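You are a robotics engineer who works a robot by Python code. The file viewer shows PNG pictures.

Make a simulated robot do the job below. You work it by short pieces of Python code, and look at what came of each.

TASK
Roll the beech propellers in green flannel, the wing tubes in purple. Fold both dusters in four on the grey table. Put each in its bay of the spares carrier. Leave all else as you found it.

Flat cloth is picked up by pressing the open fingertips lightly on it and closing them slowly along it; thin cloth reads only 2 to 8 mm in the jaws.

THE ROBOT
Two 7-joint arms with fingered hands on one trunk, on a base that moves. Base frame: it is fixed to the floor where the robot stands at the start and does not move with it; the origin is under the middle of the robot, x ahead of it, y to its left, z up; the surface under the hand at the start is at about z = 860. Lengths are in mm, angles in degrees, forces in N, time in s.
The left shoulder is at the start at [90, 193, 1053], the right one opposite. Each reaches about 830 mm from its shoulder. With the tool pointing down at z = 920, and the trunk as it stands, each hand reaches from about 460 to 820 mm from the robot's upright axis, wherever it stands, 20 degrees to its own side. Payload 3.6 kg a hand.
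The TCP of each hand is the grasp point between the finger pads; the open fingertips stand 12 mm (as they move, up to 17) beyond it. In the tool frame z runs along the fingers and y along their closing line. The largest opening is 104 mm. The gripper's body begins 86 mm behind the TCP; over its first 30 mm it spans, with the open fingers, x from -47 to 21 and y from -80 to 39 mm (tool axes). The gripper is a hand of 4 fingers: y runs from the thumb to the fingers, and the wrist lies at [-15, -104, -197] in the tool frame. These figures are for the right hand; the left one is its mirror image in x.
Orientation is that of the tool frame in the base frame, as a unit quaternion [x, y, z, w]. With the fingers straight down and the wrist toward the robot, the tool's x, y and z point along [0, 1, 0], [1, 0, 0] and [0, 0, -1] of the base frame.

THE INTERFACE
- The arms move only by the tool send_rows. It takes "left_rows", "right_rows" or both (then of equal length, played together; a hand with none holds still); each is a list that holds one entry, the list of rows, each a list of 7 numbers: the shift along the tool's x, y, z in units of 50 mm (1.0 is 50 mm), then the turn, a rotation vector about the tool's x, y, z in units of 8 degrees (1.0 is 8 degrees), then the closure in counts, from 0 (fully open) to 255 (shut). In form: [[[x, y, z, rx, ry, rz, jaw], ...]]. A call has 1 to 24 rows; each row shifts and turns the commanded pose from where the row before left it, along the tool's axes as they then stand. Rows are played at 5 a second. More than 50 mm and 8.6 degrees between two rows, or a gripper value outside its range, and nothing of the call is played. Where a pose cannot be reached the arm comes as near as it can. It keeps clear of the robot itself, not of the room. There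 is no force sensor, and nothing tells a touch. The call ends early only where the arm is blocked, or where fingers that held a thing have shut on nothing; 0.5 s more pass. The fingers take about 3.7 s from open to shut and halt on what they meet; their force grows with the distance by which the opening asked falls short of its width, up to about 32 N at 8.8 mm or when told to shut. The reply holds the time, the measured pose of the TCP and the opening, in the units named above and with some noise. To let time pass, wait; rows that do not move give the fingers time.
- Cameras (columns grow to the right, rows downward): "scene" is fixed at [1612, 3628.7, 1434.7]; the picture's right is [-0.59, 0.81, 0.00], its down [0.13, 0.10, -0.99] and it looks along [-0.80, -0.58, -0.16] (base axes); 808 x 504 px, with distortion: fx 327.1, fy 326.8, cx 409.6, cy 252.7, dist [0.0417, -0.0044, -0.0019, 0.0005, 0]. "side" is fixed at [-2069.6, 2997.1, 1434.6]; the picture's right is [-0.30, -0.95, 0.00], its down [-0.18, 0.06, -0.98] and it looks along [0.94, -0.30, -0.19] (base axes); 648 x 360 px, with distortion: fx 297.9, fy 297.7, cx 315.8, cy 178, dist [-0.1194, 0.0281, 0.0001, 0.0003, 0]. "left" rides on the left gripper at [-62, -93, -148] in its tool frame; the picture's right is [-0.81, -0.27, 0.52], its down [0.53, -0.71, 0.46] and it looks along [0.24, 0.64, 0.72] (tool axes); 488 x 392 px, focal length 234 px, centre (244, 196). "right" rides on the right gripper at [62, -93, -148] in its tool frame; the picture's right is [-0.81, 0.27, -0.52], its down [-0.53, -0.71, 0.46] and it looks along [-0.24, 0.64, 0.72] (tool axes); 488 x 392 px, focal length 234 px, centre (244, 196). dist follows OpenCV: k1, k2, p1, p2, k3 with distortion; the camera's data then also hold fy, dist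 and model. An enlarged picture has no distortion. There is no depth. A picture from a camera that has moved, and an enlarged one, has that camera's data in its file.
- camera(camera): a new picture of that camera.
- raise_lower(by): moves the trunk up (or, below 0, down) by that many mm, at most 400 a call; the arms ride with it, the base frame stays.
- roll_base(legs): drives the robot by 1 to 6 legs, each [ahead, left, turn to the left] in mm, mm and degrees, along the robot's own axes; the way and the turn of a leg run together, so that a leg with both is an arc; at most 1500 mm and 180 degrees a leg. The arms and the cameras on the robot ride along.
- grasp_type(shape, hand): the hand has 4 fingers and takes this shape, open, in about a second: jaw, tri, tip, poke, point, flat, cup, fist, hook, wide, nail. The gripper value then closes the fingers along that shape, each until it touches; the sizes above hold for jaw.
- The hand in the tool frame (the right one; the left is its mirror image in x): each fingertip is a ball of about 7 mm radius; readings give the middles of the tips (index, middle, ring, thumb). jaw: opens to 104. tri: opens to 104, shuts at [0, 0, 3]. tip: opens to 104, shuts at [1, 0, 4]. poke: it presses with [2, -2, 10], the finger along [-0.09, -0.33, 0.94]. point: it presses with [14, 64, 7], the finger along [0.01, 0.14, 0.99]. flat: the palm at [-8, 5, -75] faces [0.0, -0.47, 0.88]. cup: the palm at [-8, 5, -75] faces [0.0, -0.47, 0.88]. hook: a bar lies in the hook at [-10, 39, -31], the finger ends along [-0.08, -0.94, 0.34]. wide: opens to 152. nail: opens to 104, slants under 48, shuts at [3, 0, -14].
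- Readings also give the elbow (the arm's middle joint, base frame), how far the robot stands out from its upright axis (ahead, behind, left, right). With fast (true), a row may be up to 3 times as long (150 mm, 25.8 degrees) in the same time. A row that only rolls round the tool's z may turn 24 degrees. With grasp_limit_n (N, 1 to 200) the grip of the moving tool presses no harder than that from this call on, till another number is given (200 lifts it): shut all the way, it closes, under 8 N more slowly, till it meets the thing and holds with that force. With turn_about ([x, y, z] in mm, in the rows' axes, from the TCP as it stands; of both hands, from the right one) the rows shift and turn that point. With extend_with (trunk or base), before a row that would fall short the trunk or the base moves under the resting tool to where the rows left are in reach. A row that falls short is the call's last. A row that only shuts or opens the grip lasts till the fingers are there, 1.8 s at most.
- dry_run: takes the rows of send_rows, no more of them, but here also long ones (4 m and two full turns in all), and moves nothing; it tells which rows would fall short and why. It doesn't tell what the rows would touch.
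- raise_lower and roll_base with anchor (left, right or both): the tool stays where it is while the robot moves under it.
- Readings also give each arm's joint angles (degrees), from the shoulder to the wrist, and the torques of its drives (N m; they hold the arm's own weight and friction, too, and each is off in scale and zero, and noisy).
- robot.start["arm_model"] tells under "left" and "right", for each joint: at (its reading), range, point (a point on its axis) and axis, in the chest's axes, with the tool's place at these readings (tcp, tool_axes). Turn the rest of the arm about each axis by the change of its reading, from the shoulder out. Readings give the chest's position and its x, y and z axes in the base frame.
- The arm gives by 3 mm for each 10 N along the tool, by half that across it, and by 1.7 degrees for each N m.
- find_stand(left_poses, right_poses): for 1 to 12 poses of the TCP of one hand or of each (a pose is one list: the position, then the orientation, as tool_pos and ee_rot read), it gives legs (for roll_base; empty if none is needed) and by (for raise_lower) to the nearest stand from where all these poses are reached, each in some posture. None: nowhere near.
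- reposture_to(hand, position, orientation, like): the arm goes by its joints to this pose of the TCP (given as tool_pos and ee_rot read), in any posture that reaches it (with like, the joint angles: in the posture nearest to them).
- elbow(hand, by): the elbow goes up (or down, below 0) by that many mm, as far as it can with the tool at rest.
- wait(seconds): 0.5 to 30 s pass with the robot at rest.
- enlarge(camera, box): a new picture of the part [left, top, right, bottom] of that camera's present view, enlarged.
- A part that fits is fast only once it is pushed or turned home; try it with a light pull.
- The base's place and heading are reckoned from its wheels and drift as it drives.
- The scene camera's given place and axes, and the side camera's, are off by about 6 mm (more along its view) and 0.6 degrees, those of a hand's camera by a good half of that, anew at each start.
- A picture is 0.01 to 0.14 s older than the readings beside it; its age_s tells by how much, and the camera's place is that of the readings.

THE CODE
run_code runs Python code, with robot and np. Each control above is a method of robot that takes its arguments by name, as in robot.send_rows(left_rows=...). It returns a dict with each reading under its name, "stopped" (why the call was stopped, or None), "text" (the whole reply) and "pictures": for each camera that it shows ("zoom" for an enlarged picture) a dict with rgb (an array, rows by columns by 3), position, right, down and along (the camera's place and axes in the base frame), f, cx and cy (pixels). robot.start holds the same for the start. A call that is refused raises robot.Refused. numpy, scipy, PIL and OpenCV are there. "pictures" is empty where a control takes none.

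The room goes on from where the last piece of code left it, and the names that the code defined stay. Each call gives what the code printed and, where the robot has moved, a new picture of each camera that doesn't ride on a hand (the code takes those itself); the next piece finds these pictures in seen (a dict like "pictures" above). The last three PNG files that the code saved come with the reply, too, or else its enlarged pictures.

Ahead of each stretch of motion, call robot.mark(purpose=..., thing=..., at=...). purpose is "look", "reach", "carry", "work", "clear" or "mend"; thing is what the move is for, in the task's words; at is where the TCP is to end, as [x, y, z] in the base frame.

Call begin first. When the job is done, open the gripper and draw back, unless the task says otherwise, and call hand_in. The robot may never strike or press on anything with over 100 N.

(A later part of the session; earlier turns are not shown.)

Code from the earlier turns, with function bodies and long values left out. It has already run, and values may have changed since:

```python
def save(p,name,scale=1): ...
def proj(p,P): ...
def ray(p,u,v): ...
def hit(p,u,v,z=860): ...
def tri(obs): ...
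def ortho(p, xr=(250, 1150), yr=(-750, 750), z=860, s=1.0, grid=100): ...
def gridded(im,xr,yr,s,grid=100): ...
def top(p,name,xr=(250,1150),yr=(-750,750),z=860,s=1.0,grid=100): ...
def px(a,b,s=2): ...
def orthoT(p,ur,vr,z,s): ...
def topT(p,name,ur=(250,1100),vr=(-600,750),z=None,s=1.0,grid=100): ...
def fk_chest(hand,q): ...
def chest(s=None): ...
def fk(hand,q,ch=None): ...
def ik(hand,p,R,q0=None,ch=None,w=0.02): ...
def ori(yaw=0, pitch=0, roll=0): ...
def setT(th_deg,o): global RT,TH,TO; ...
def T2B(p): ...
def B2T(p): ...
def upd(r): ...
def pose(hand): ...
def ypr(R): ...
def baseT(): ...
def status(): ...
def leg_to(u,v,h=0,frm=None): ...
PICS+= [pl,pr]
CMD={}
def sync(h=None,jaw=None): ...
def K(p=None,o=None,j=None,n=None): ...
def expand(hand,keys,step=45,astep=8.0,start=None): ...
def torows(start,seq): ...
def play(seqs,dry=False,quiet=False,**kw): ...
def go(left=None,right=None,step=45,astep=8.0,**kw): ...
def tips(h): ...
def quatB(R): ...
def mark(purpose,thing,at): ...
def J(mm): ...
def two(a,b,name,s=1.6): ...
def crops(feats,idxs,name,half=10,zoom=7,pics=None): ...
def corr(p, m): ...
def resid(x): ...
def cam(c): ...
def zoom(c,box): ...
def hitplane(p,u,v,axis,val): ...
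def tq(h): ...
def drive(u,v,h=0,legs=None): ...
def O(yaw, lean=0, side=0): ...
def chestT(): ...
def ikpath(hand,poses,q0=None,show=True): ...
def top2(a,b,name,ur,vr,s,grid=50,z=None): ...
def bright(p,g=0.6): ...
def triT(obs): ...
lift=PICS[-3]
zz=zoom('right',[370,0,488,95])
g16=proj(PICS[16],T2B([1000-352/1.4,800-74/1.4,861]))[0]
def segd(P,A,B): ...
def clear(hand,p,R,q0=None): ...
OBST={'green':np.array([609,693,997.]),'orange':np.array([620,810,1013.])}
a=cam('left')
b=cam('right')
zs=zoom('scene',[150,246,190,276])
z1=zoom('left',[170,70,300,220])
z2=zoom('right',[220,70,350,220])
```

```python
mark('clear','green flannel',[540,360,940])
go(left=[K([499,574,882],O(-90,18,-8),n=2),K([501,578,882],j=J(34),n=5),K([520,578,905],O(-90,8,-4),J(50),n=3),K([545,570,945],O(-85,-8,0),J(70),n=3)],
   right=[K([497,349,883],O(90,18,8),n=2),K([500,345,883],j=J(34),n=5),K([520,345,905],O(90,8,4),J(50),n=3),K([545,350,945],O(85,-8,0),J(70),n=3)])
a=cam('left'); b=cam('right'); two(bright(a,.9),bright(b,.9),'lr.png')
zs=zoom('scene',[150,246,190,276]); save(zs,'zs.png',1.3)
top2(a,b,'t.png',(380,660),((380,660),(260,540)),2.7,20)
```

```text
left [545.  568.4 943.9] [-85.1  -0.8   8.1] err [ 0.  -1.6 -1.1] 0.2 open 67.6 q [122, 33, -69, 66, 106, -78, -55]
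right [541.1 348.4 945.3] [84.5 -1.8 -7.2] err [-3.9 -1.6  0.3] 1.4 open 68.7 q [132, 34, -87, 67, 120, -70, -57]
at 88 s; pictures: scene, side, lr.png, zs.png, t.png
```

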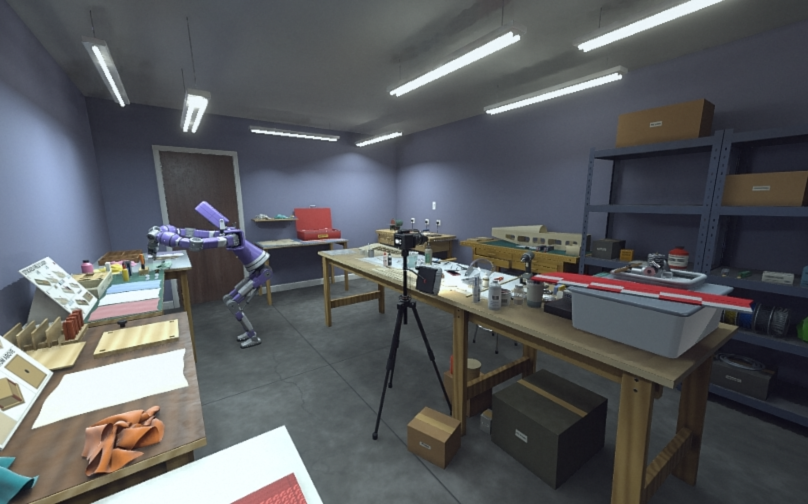

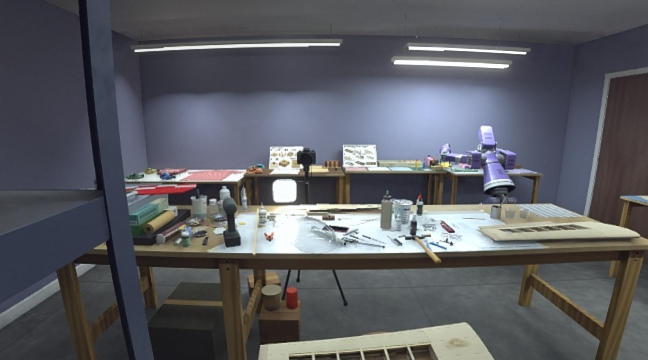

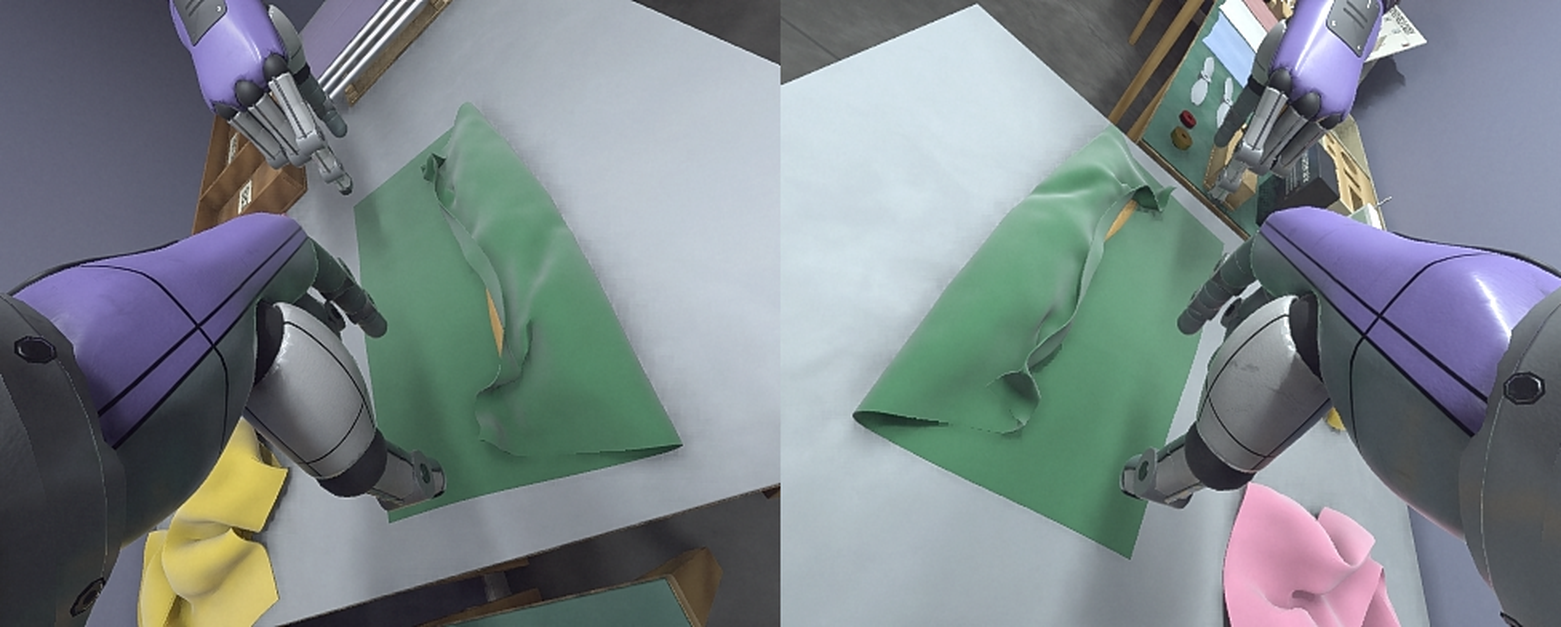

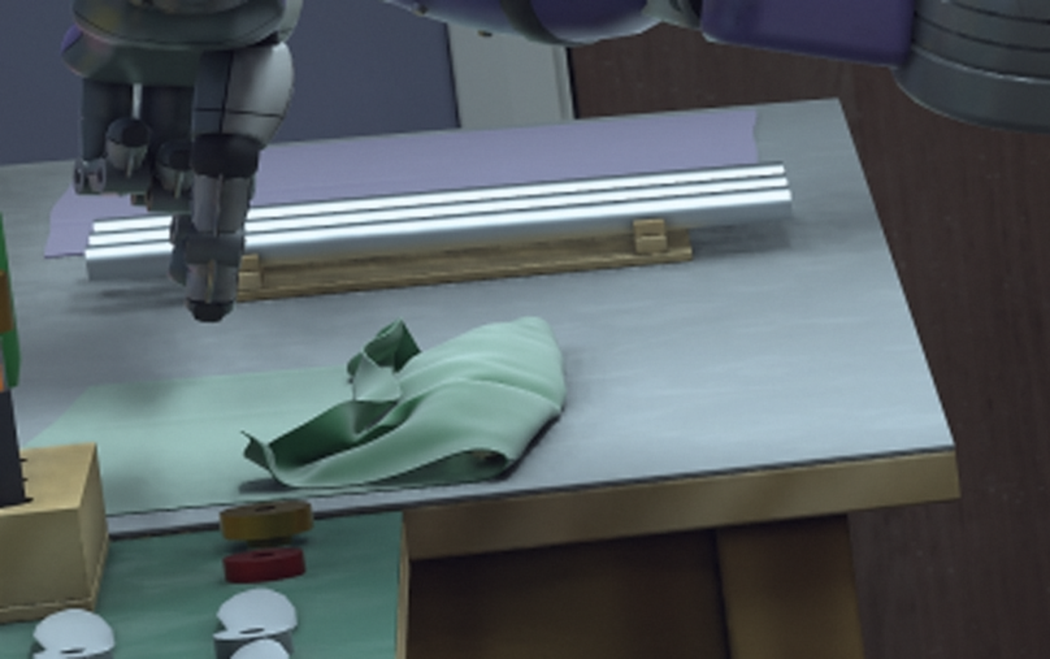

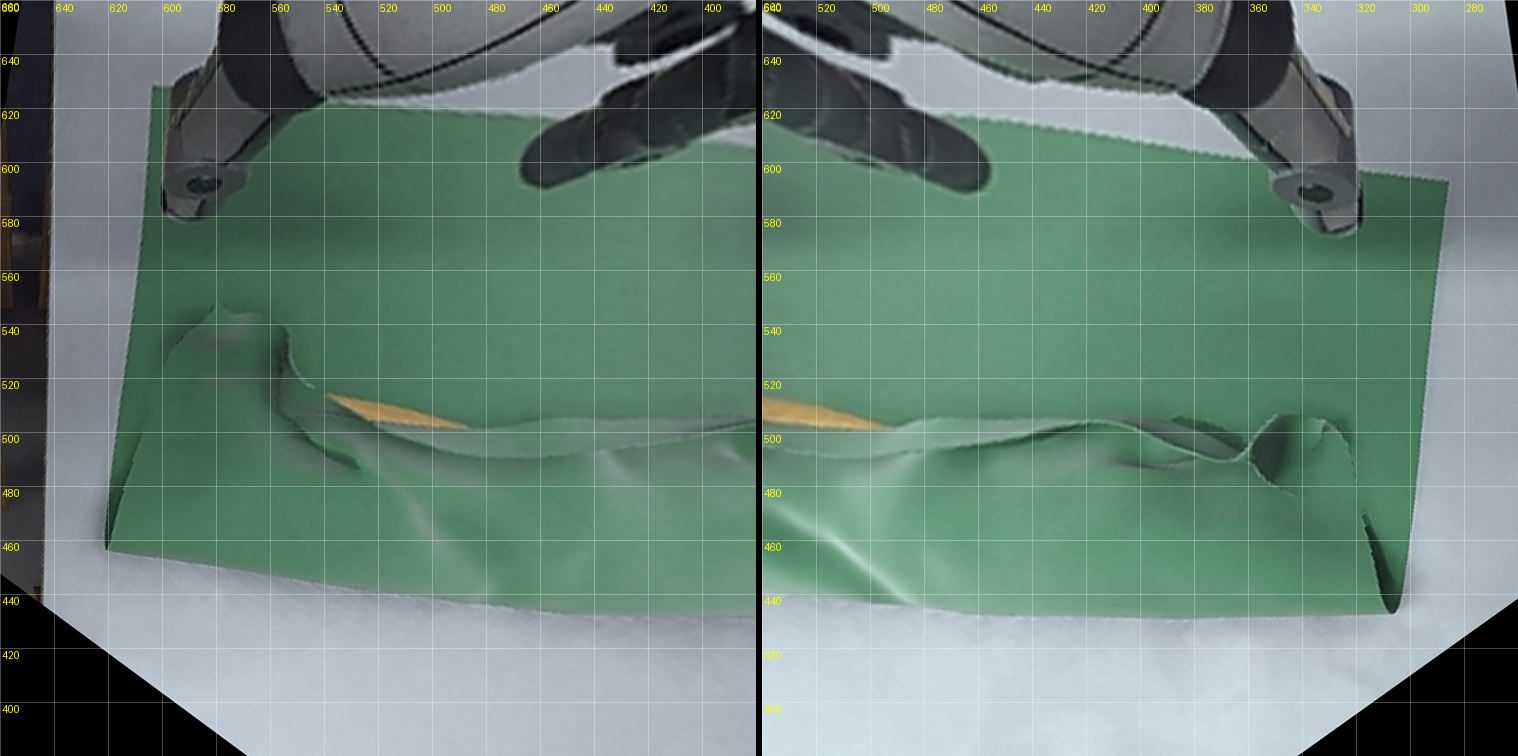

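```python
sync('right')
def hs(g): return 7.3+g/2
def dvec(yaw): return np.array([np.cos(np.radians(yaw)),np.sin(np.radians(yaw))])
def P3(xy,z): return [xy[0],xy[1],z]
def pinch_keys(th,yaw,zc=872.5,g0=90,drag=35,tilt=-1.3):
    d=dvec(yaw); th=np.array(th,float); g1=g0-drag
    c0=th+hs(g0)*d; idx=th+2*hs(g0)*d; c1=idx-hs(g1)*d; th1=th+drag*d
    pre=K(P3(c0,zc+12),(yaw,tilt),J(g0))
    down=[K(P3(c0,zc+3),(yaw,tilt),J(g0),n=1),K(P3(c0,zc),(yaw,tilt),J(g0),n=2)]
    ph1=[K(P3(c1,zc+0.2),(yaw,tilt),J(g1),n=int(np.ceil(drag/3.6)))]
    ph2=[K(P3(th1+hs(g1/2)*d,zc+0.4),(yaw,-3),J(g1/2),n=6),K(P3(th1+hs(2)*d,zc+0.3),(yaw,-3),J(2),n=6),K(j=255)]
    return dict(pre=pre,down=down,ph1=ph1,ph2=ph2,end=th1+hs(0)*d)
PL=pinch_keys([613,598],-95); PR=pinch_keys([579,294],83)
mark('reach','green flannel',PR['pre']['p'])
drive(-38,452)
go(left=[dict(PL['pre'],n=4)],right=[dict(PR['pre'],n=4)])
clear('left',CMD['left'][0]-[0,0,12],CMD['left'][1])
print(tips('left').round(1)[[0,3]],tips('right').round(1)[[0,3]])
a=cam('left'); b=cam('right'); two(bright(a,.9),bright(b,.9),'lr.png')
top2(a,b,'t.png',(480,660),((460,640),(260,440)),4,20)
```

```text
t 89.8 stopped None base [-43.2 448.7   0. ] chest [  30.  449. 1071.]
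left [596.6 562.2 944. ] [-85.   -0.9   8.1] open 67.6 tip q [122, 33, -69, 66, 106, -78, -55] elb [ 324.  788. 1059.]
right [593.4 342.  945.5] [84.6 -1.8 -7.2] open 68.7 tip q [132, 34, -87, 67, 120, -70, -57] elb [ 319.  104. 1094.]
left [609.1 546.3 884.4] [-95.   -1.4   0. ] err [ 0.7  0.4 -0.1] 0.1 open 89.6 q [120, 18, -69, 38, 109, -89, -75]
right [585.1 346.1 885.2] [83.  -1.4 -0.3] err [-0.3  0.2  0.7] 0.3 open 89.3 q [125, 33, -86, 64, 120, -70, -56]
[608. 546. 872.] [119.  19. -69.  39. 108. -88. -75.] 0.0 q6pt [ 633.  653. 1067.] q7pt [ 630.  619. 1024.] {'green': (75, 78, 81), 'orange': (158, 167, 167)}
[[604.7 494.3 881.2]
 [615.4 599.6 880.3]] [[591.2 397.9 881.8]
 [578.8 293.8 880.9]]
at 92 s; pictures: scene, side, lr.png, t.png
```

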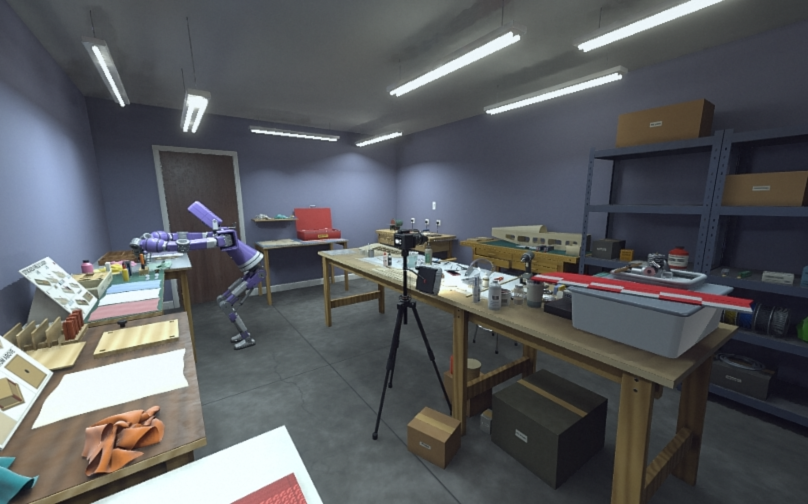

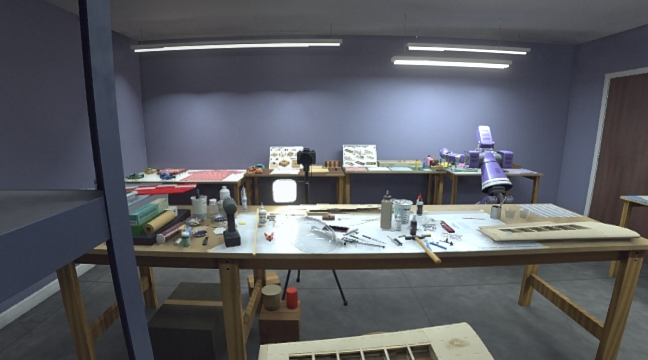

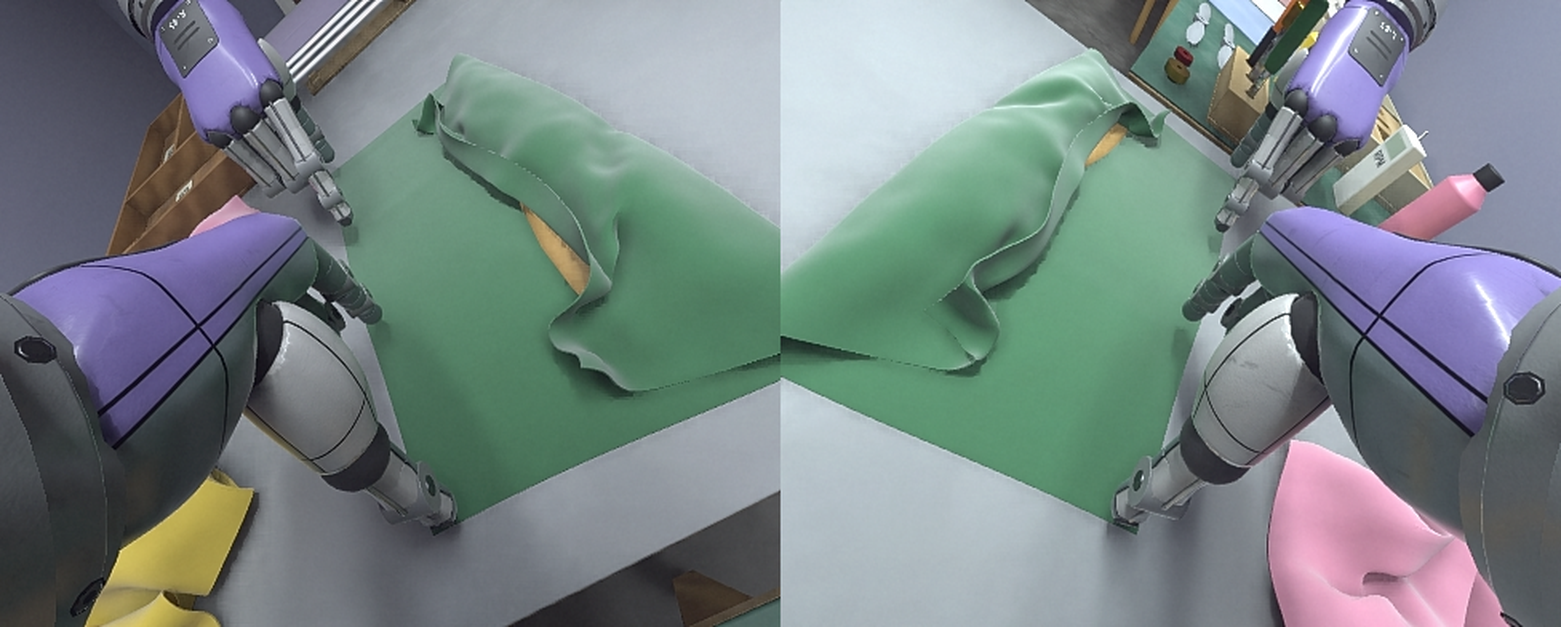

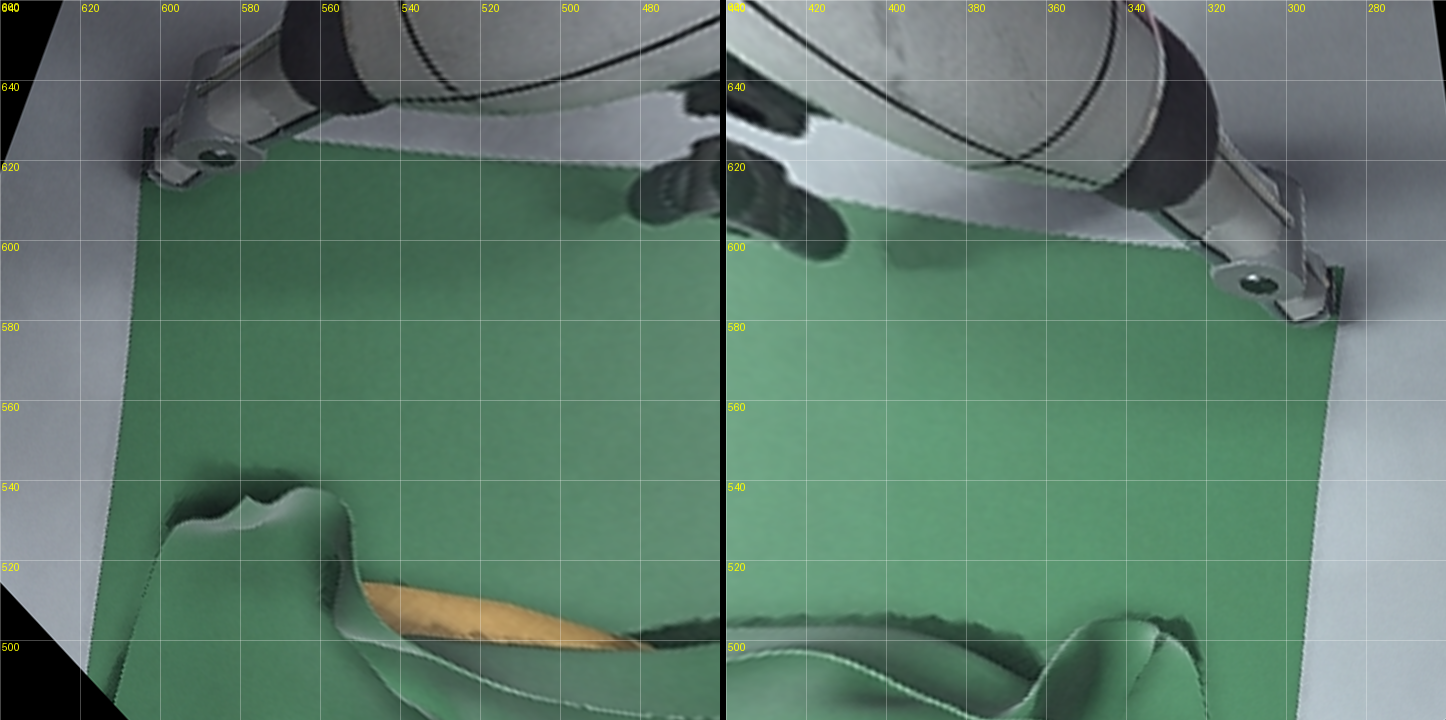

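```python
PL=pinch_keys([611.5,597],-95,drag=32); PR=pinch_keys([579,294],83,zc=872.2,drag=32)
go(left=PL['down'],right=PR['down'])
print(tips('left').round(1)[[0,3]],tips('right').round(1)[[0,3]])
mark('work','green flannel',P3(PR['end'],872))
go(left=PL['ph1'],right=PR['ph1'])
print(tips('left').round(1)[[0,3]],tips('right').round(1)[[0,3]])
a=cam('left'); b=cam('right'); two(bright(a,.8),bright(b,.8),'lr.png')
z1=zoom('left',[190,190,320,320]); z2=zoom('right',[170,190,300,320]); two(bright(z1,.7),bright(z2,.7),'lr2.png')
```

```text
left [607.8 544.8 872.4] [-95.   -1.4   0. ] err [ 0.9 -0.1 -0.1] 0.1 open 89.6 q [119, 19, -68, 39, 108, -88, -75]
right [585.4 345.9 872.5] [82.9 -1.4 -0.3] err [-0.   0.   0.3] 0.3 open 89.3 q [124, 33, -86, 64, 119, -69, -57]
[[603.4 492.8 869.2]
 [614.1 598.1 868.3]] [[591.5 397.8 869.1]
 [579.  293.7 868.2]]
left [606.2 528.6 873.3] [-95.   -1.3   0. ] err [ 0.7 -0.4  0.6] 0.0 open 55.4 q [119, 18, -68, 40, 108, -87, -73]
right [587.9 362.1 873.1] [82.9 -1.4 -0.3] err [0.6 0.3 0.7] 0.3 open 57.4 q [124, 30, -86, 63, 118, -69, -56]
[[602.9 495.1 869.8]
 [609.6 565.4 869.1]] [[592.  397.5 870. ]
 [583.8 325.8 869.5]]
at 95 s; pictures: scene, side, lr.png, lr2.png
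```

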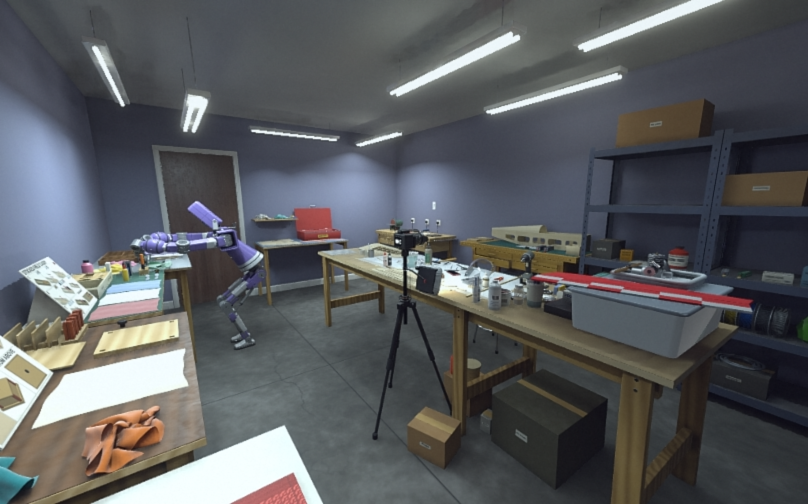

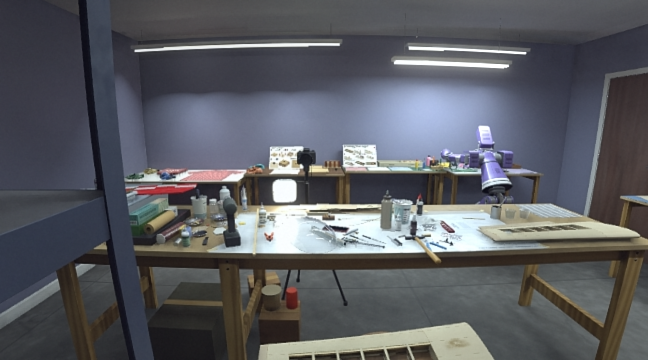

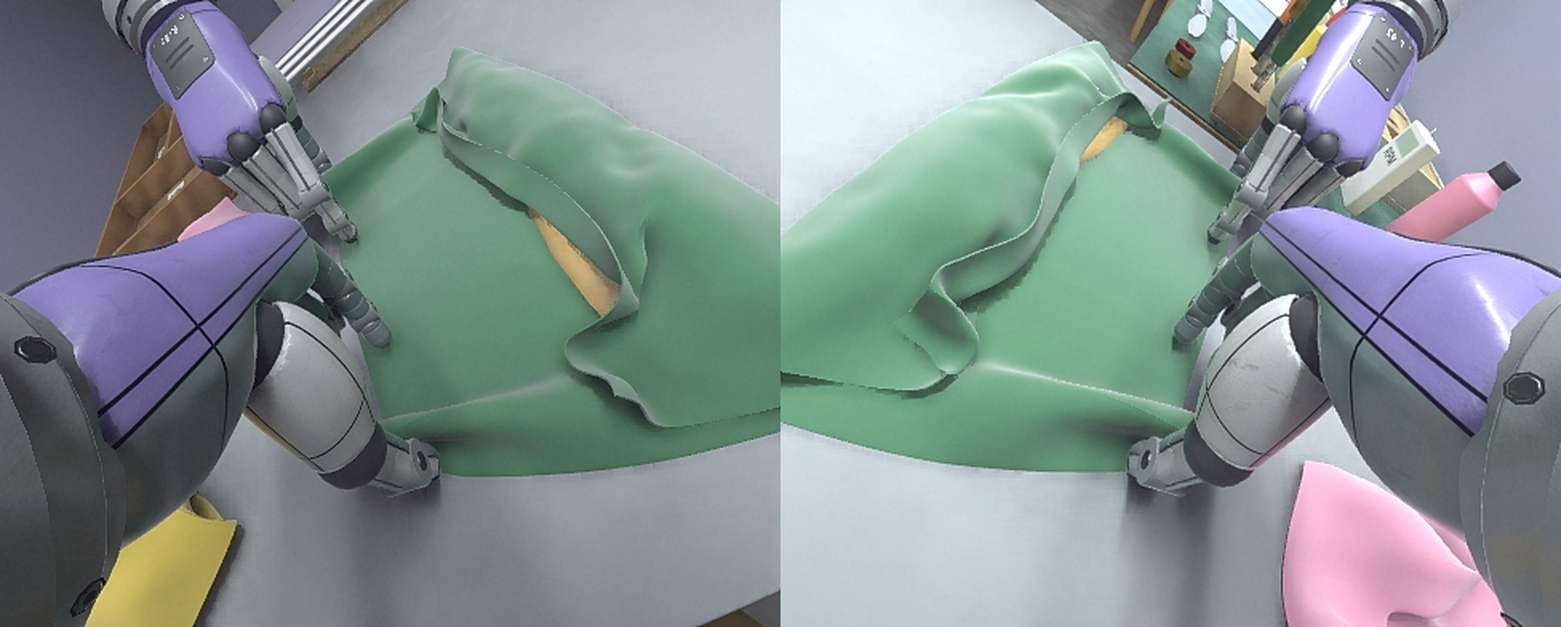

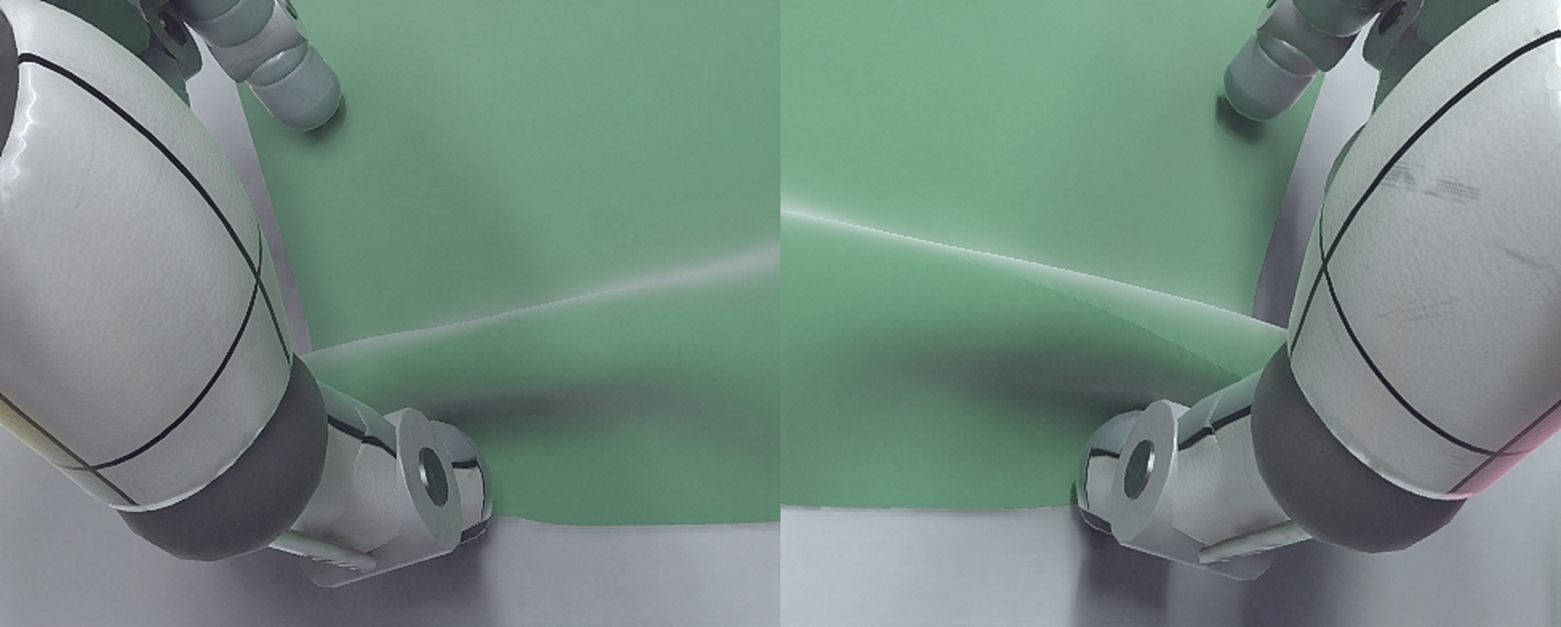

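```python
go(left=PL['ph2'],right=PR['ph2'],grasp_limit_n=12)
print(tips('left').round(1)[[0,3]],tips('right').round(1)[[0,3]],CMD['left'][0],CMD['right'][0])
mark('work','green flannel',[395,338,880])
go(left=[K([597,558,890],O(-95,-2,3),n=2),K([565,560,915],O(-94,-8,3),n=3),K([520,562,932],O(-93,-14,3),n=3)],right=[K([574,334,890],O(83,-2,-3),n=2),K([543,336,915],O(84,-8,-3),n=3),K([500,338,932],O(85,-14,-3),n=3)])
a=cam('left'); b=cam('right'); two(bright(a,.8),bright(b,.8),'lr.png')
zs=zoom('scene',[150,243,195,276]); save(zs,'zs.png',1.3)
```

```text
left [608.7 555.6 872.8] [-95.   -3.    0.2] err [ 0.7 -1.3  0. ] 0.2 open 2.9 q [118, 20, -66, 38, 108, -89, -77]
right [584.3 335.  873.3] [82.9 -2.9  0.1] err [0.4 1.  0.8] 0.1 open 3.8 q [122, 34, -84, 64, 120, -70, -58]
[[606.  549.6 868. ]
 [609.8 563.  870.3]] [[581.6 341.2 869.5]
 [583.3 327.  870.5]] [607.98762357 556.85335367 872.8       ] [583.91133454 333.99960991 872.5       ]
left [520.1 561.3 932.4] [-93.7  -2.2  14.3] err [ 0.1 -0.7  0.4] 0.2 open 2.9 q [114, 46, -62, 94, 104, -75, -52]
right [499.9 339.3 932.8] [ 85.8  -4.4 -13.9] err [-0.1  1.3  0.8] 0.4 open 3.5 q [129, 53, -83, 104, 110, -58, -43]
at 101 s; pictures: scene, side, lr.png, zs.png
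```

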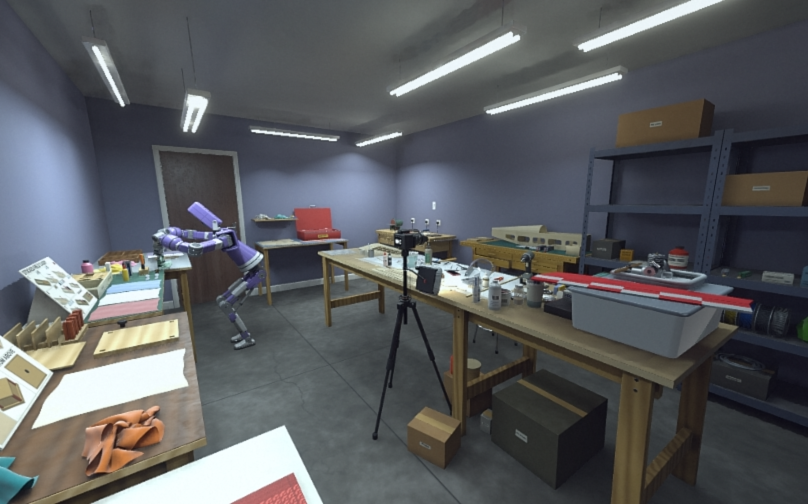

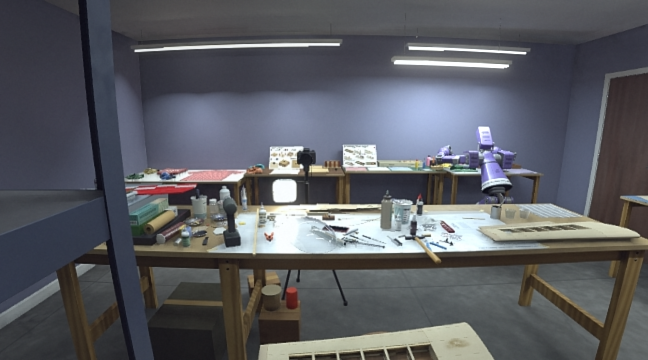

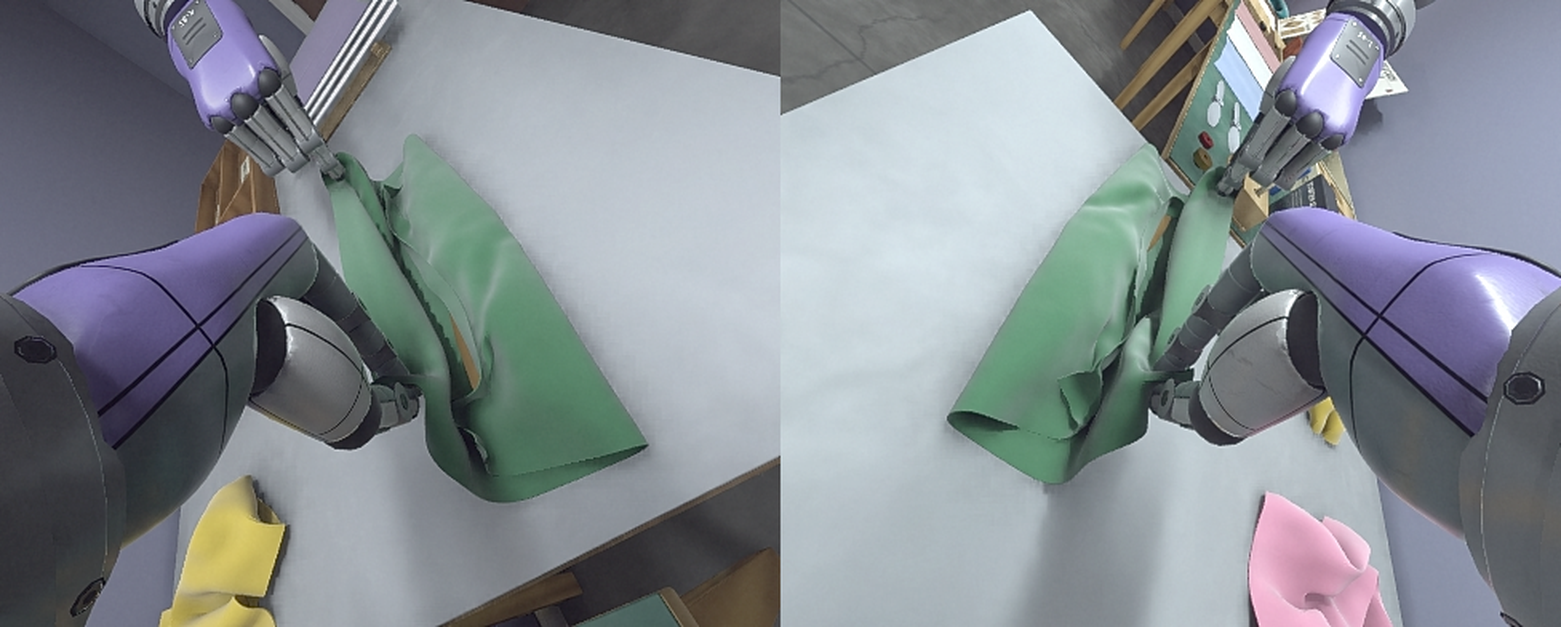

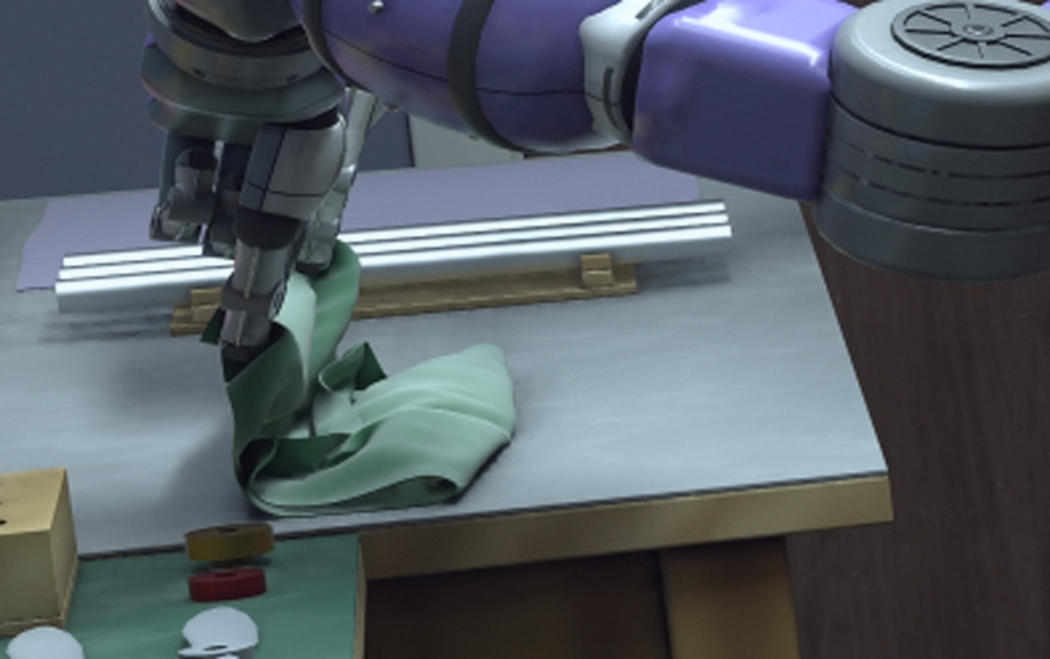

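```python
go(left=[K([475,566,934],O(-92,-20,3),n=3),K([440,569,922],O(-91,-25,3),n=3)],right=[K([458,343,934],O(86,-20,-3),n=3),K([428,346,922],O(88,-25,-3),n=3)])
a=cam('left'); b=cam('right'); two(bright(a,.8),bright(b,.8),'lr.png')
zs=zoom('scene',[150,243,195,276]); save(zs,'zs.png',1.3)
```

```text
left [440.3 568.3 921.5] [-92.5  -2.2  25.1] err [ 0.3 -0.7 -0.5] 0.3 open 2.9 q [109, 63, -61, 124, 96, -60, -41]
right [428.  347.  922.4] [ 89.4  -3.7 -25.1] err [-0.   1.   0.4] 0.2 open 2.6 q [129, 65, -84, 129, 94, -49, -32]
at 102 s; pictures: scene, side, lr.png, zs.png
```

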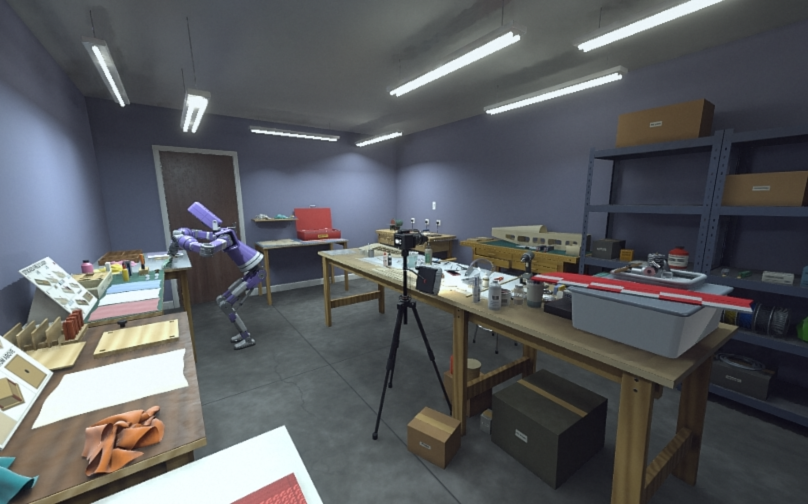

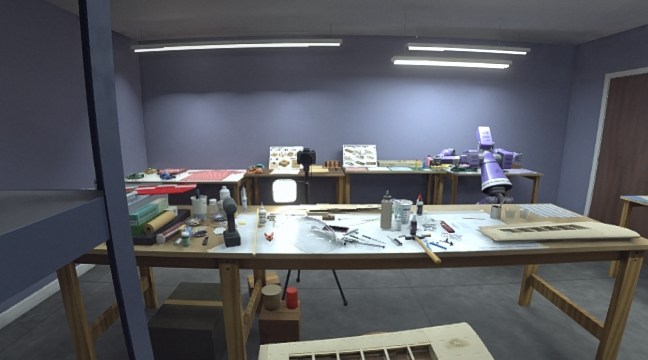

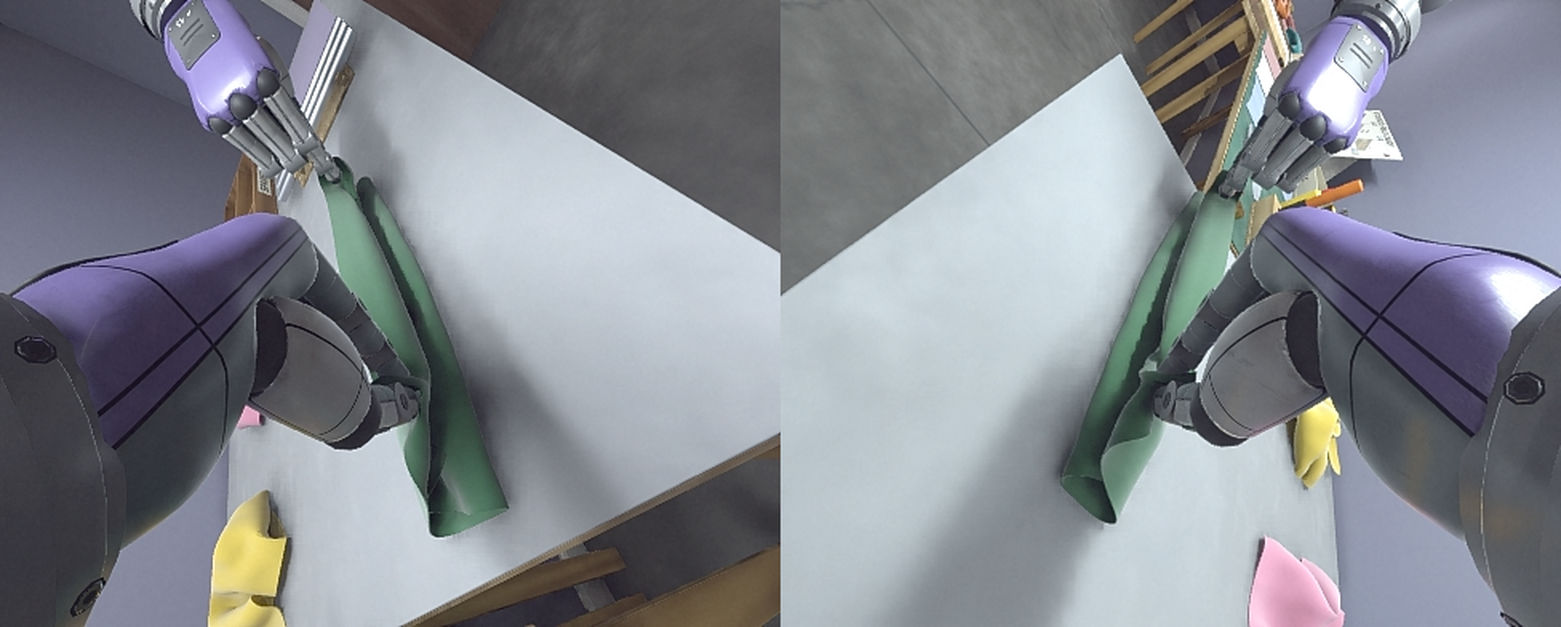

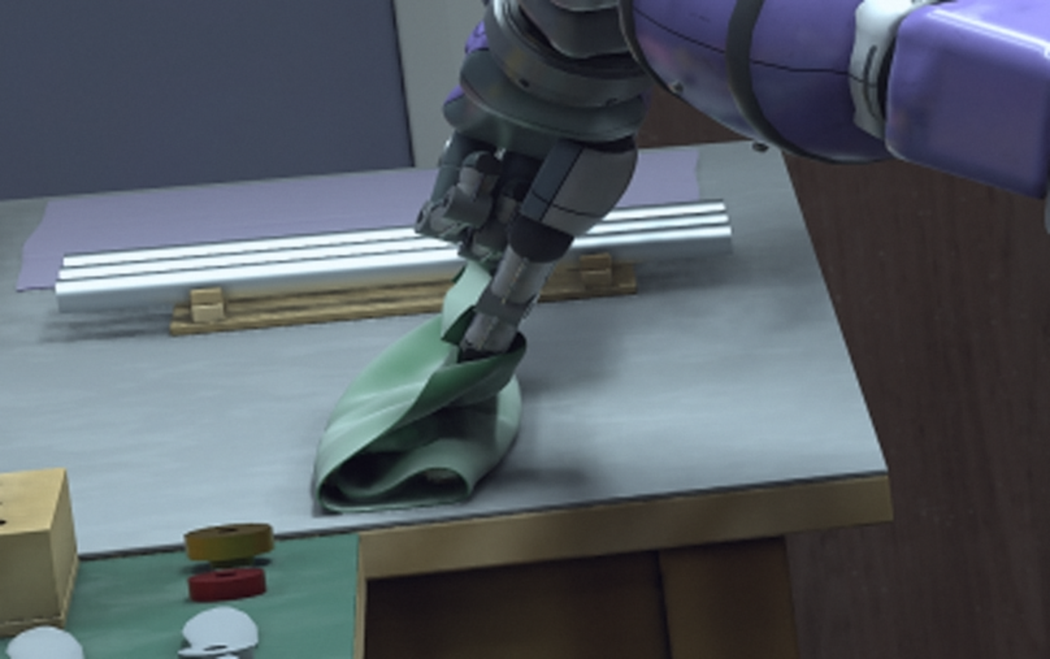

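```python
go(left=[K([415,570,905],O(-91,-27,3),n=3),K([398,570,884],O(-91,-28,3),n=3)],right=[K([405,347,905],O(88,-27,-3),n=3),K([390,347,884],O(88,-27,-3),n=3)])
a=cam('left'); b=cam('right'); two(bright(a,.8),bright(b,.8),'lr.png')
zs=zoom('scene',[155,246,200,279]); save(zs,'zs.png',1.3)
```

```text
left [398.6 569.2 883.7] [-92.5  -2.1  28.1] err [ 0.6 -0.8 -0.3] 0.2 open 2.9 q [102, 70, -63, 136, 86, -52, -37]
right [390.6 348.3 884.1] [ 89.5  -3.8 -26.9] err [0.6 1.3 0.1] 0.2 open 2.6 q [123, 69, -87, 139, 81, -44, -25]
at 104 s; pictures: scene, side, lr.png, zs.png
```

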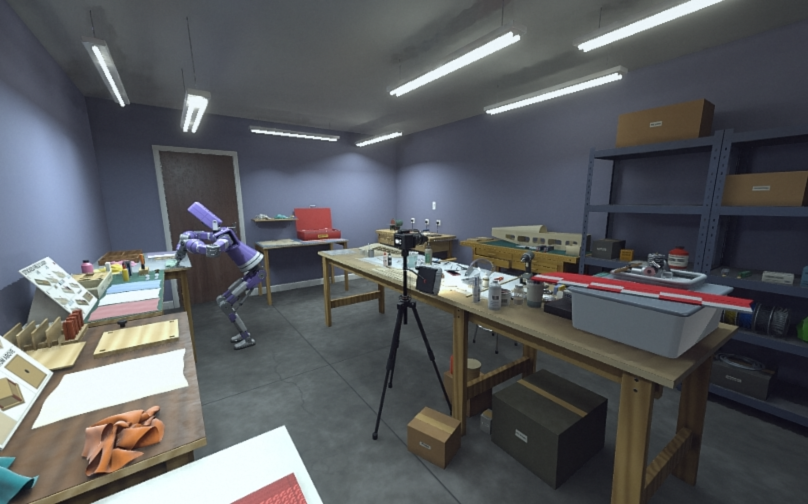

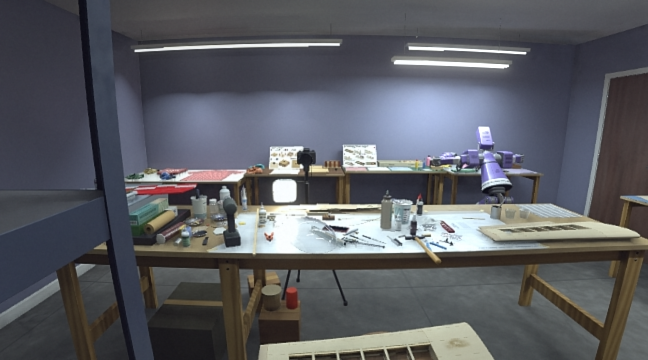

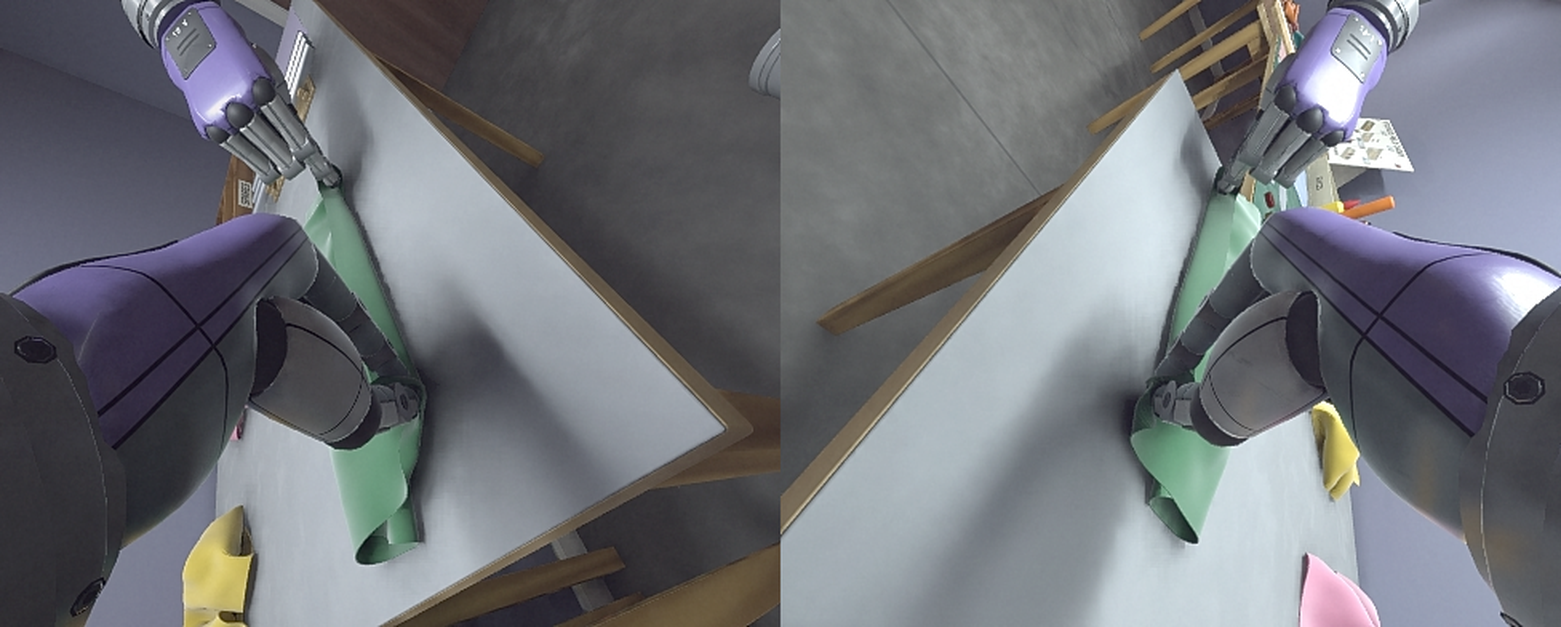

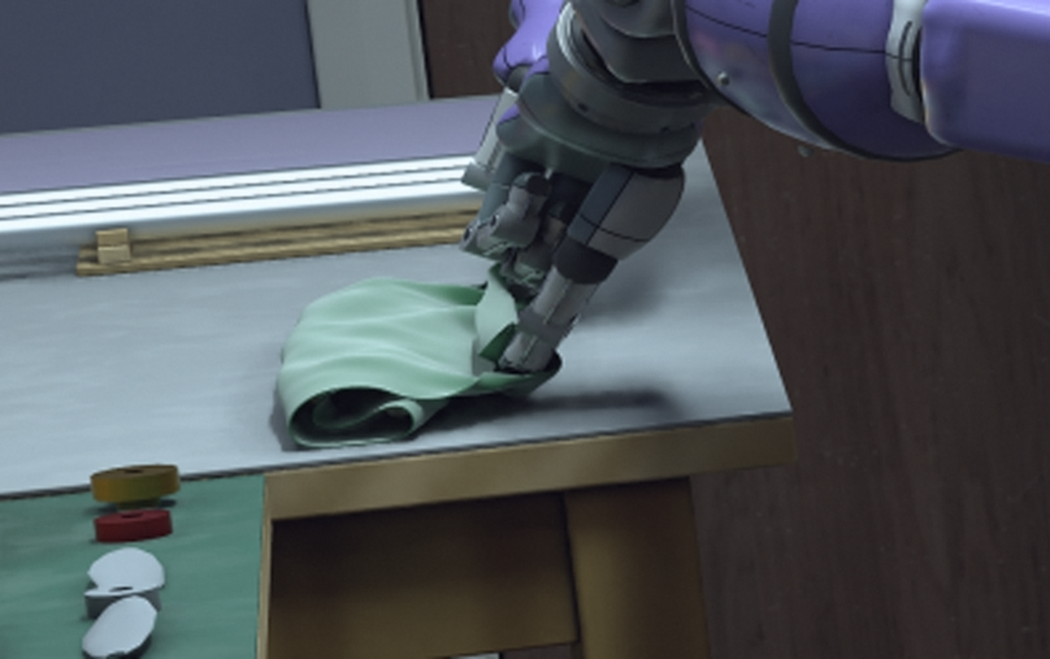

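```python
mark('work','green flannel',[385,347,876])
go(left=[K([391,570,876],O(-91,-26,3),n=2),K([390,577,876],j=J(30),n=4)],right=[K([385,347,876],O(88,-25,-3),n=2),K([384,340,876],j=J(30),n=4)])
mark('reach','green flannel',[440,350,945])
go(left=[K([388,580,905],O(-88,-20,2),J(45),n=2),K([440,570,950],O(-4,8,0),J(100),n=11)],right=[K([383,337,905],O(86,-20,-2),J(45),n=2),K([432,345,950],O(-4,8,0),J(100),n=11)])
for h in('left','right'):
    upd(robot.grasp_type(shape='jaw',hand=h)); CMD[h][2]=0
a=cam('left'); b=cam('right'); two(a,b,'lr.png')
zs=zoom('scene',[155,246,200,279]); save(zs,'zs.png',1.3)
top2(a,b,'t.png',(320,560),((370,650),(260,540)),2.7,20,z=872)
```

```text
left [390.8 576.1 875.2] [-92.   -2.1  26.3] err [ 0.8 -0.9 -0.8] 0.3 open 27.8 q [100, 72, -63, 137, 88, -52, -38]
right [384.5 340.5 876.2] [ 89.5  -3.4 -25.1] err [0.5 0.5 0.2] 0.2 open 30.7 q [122, 71, -87, 139, 84, -44, -27]
left [440.7 569.  949.1] [-3.8  8.  -0.4] err [ 0.7 -1.  -0.9] 0.3 open 94.8 q [122, 46, -65, 123, 73, -100, 67]
right [432.2 346.2 950.7] [-4.1  8.  -0.5] err [0.2 1.2 0.7] 0.1 open 101.5 q [141, 44, -86, 124, 79, -93, 82]
at 111 s; pictures: scene, side, lr.png, zs.png, t.png
```

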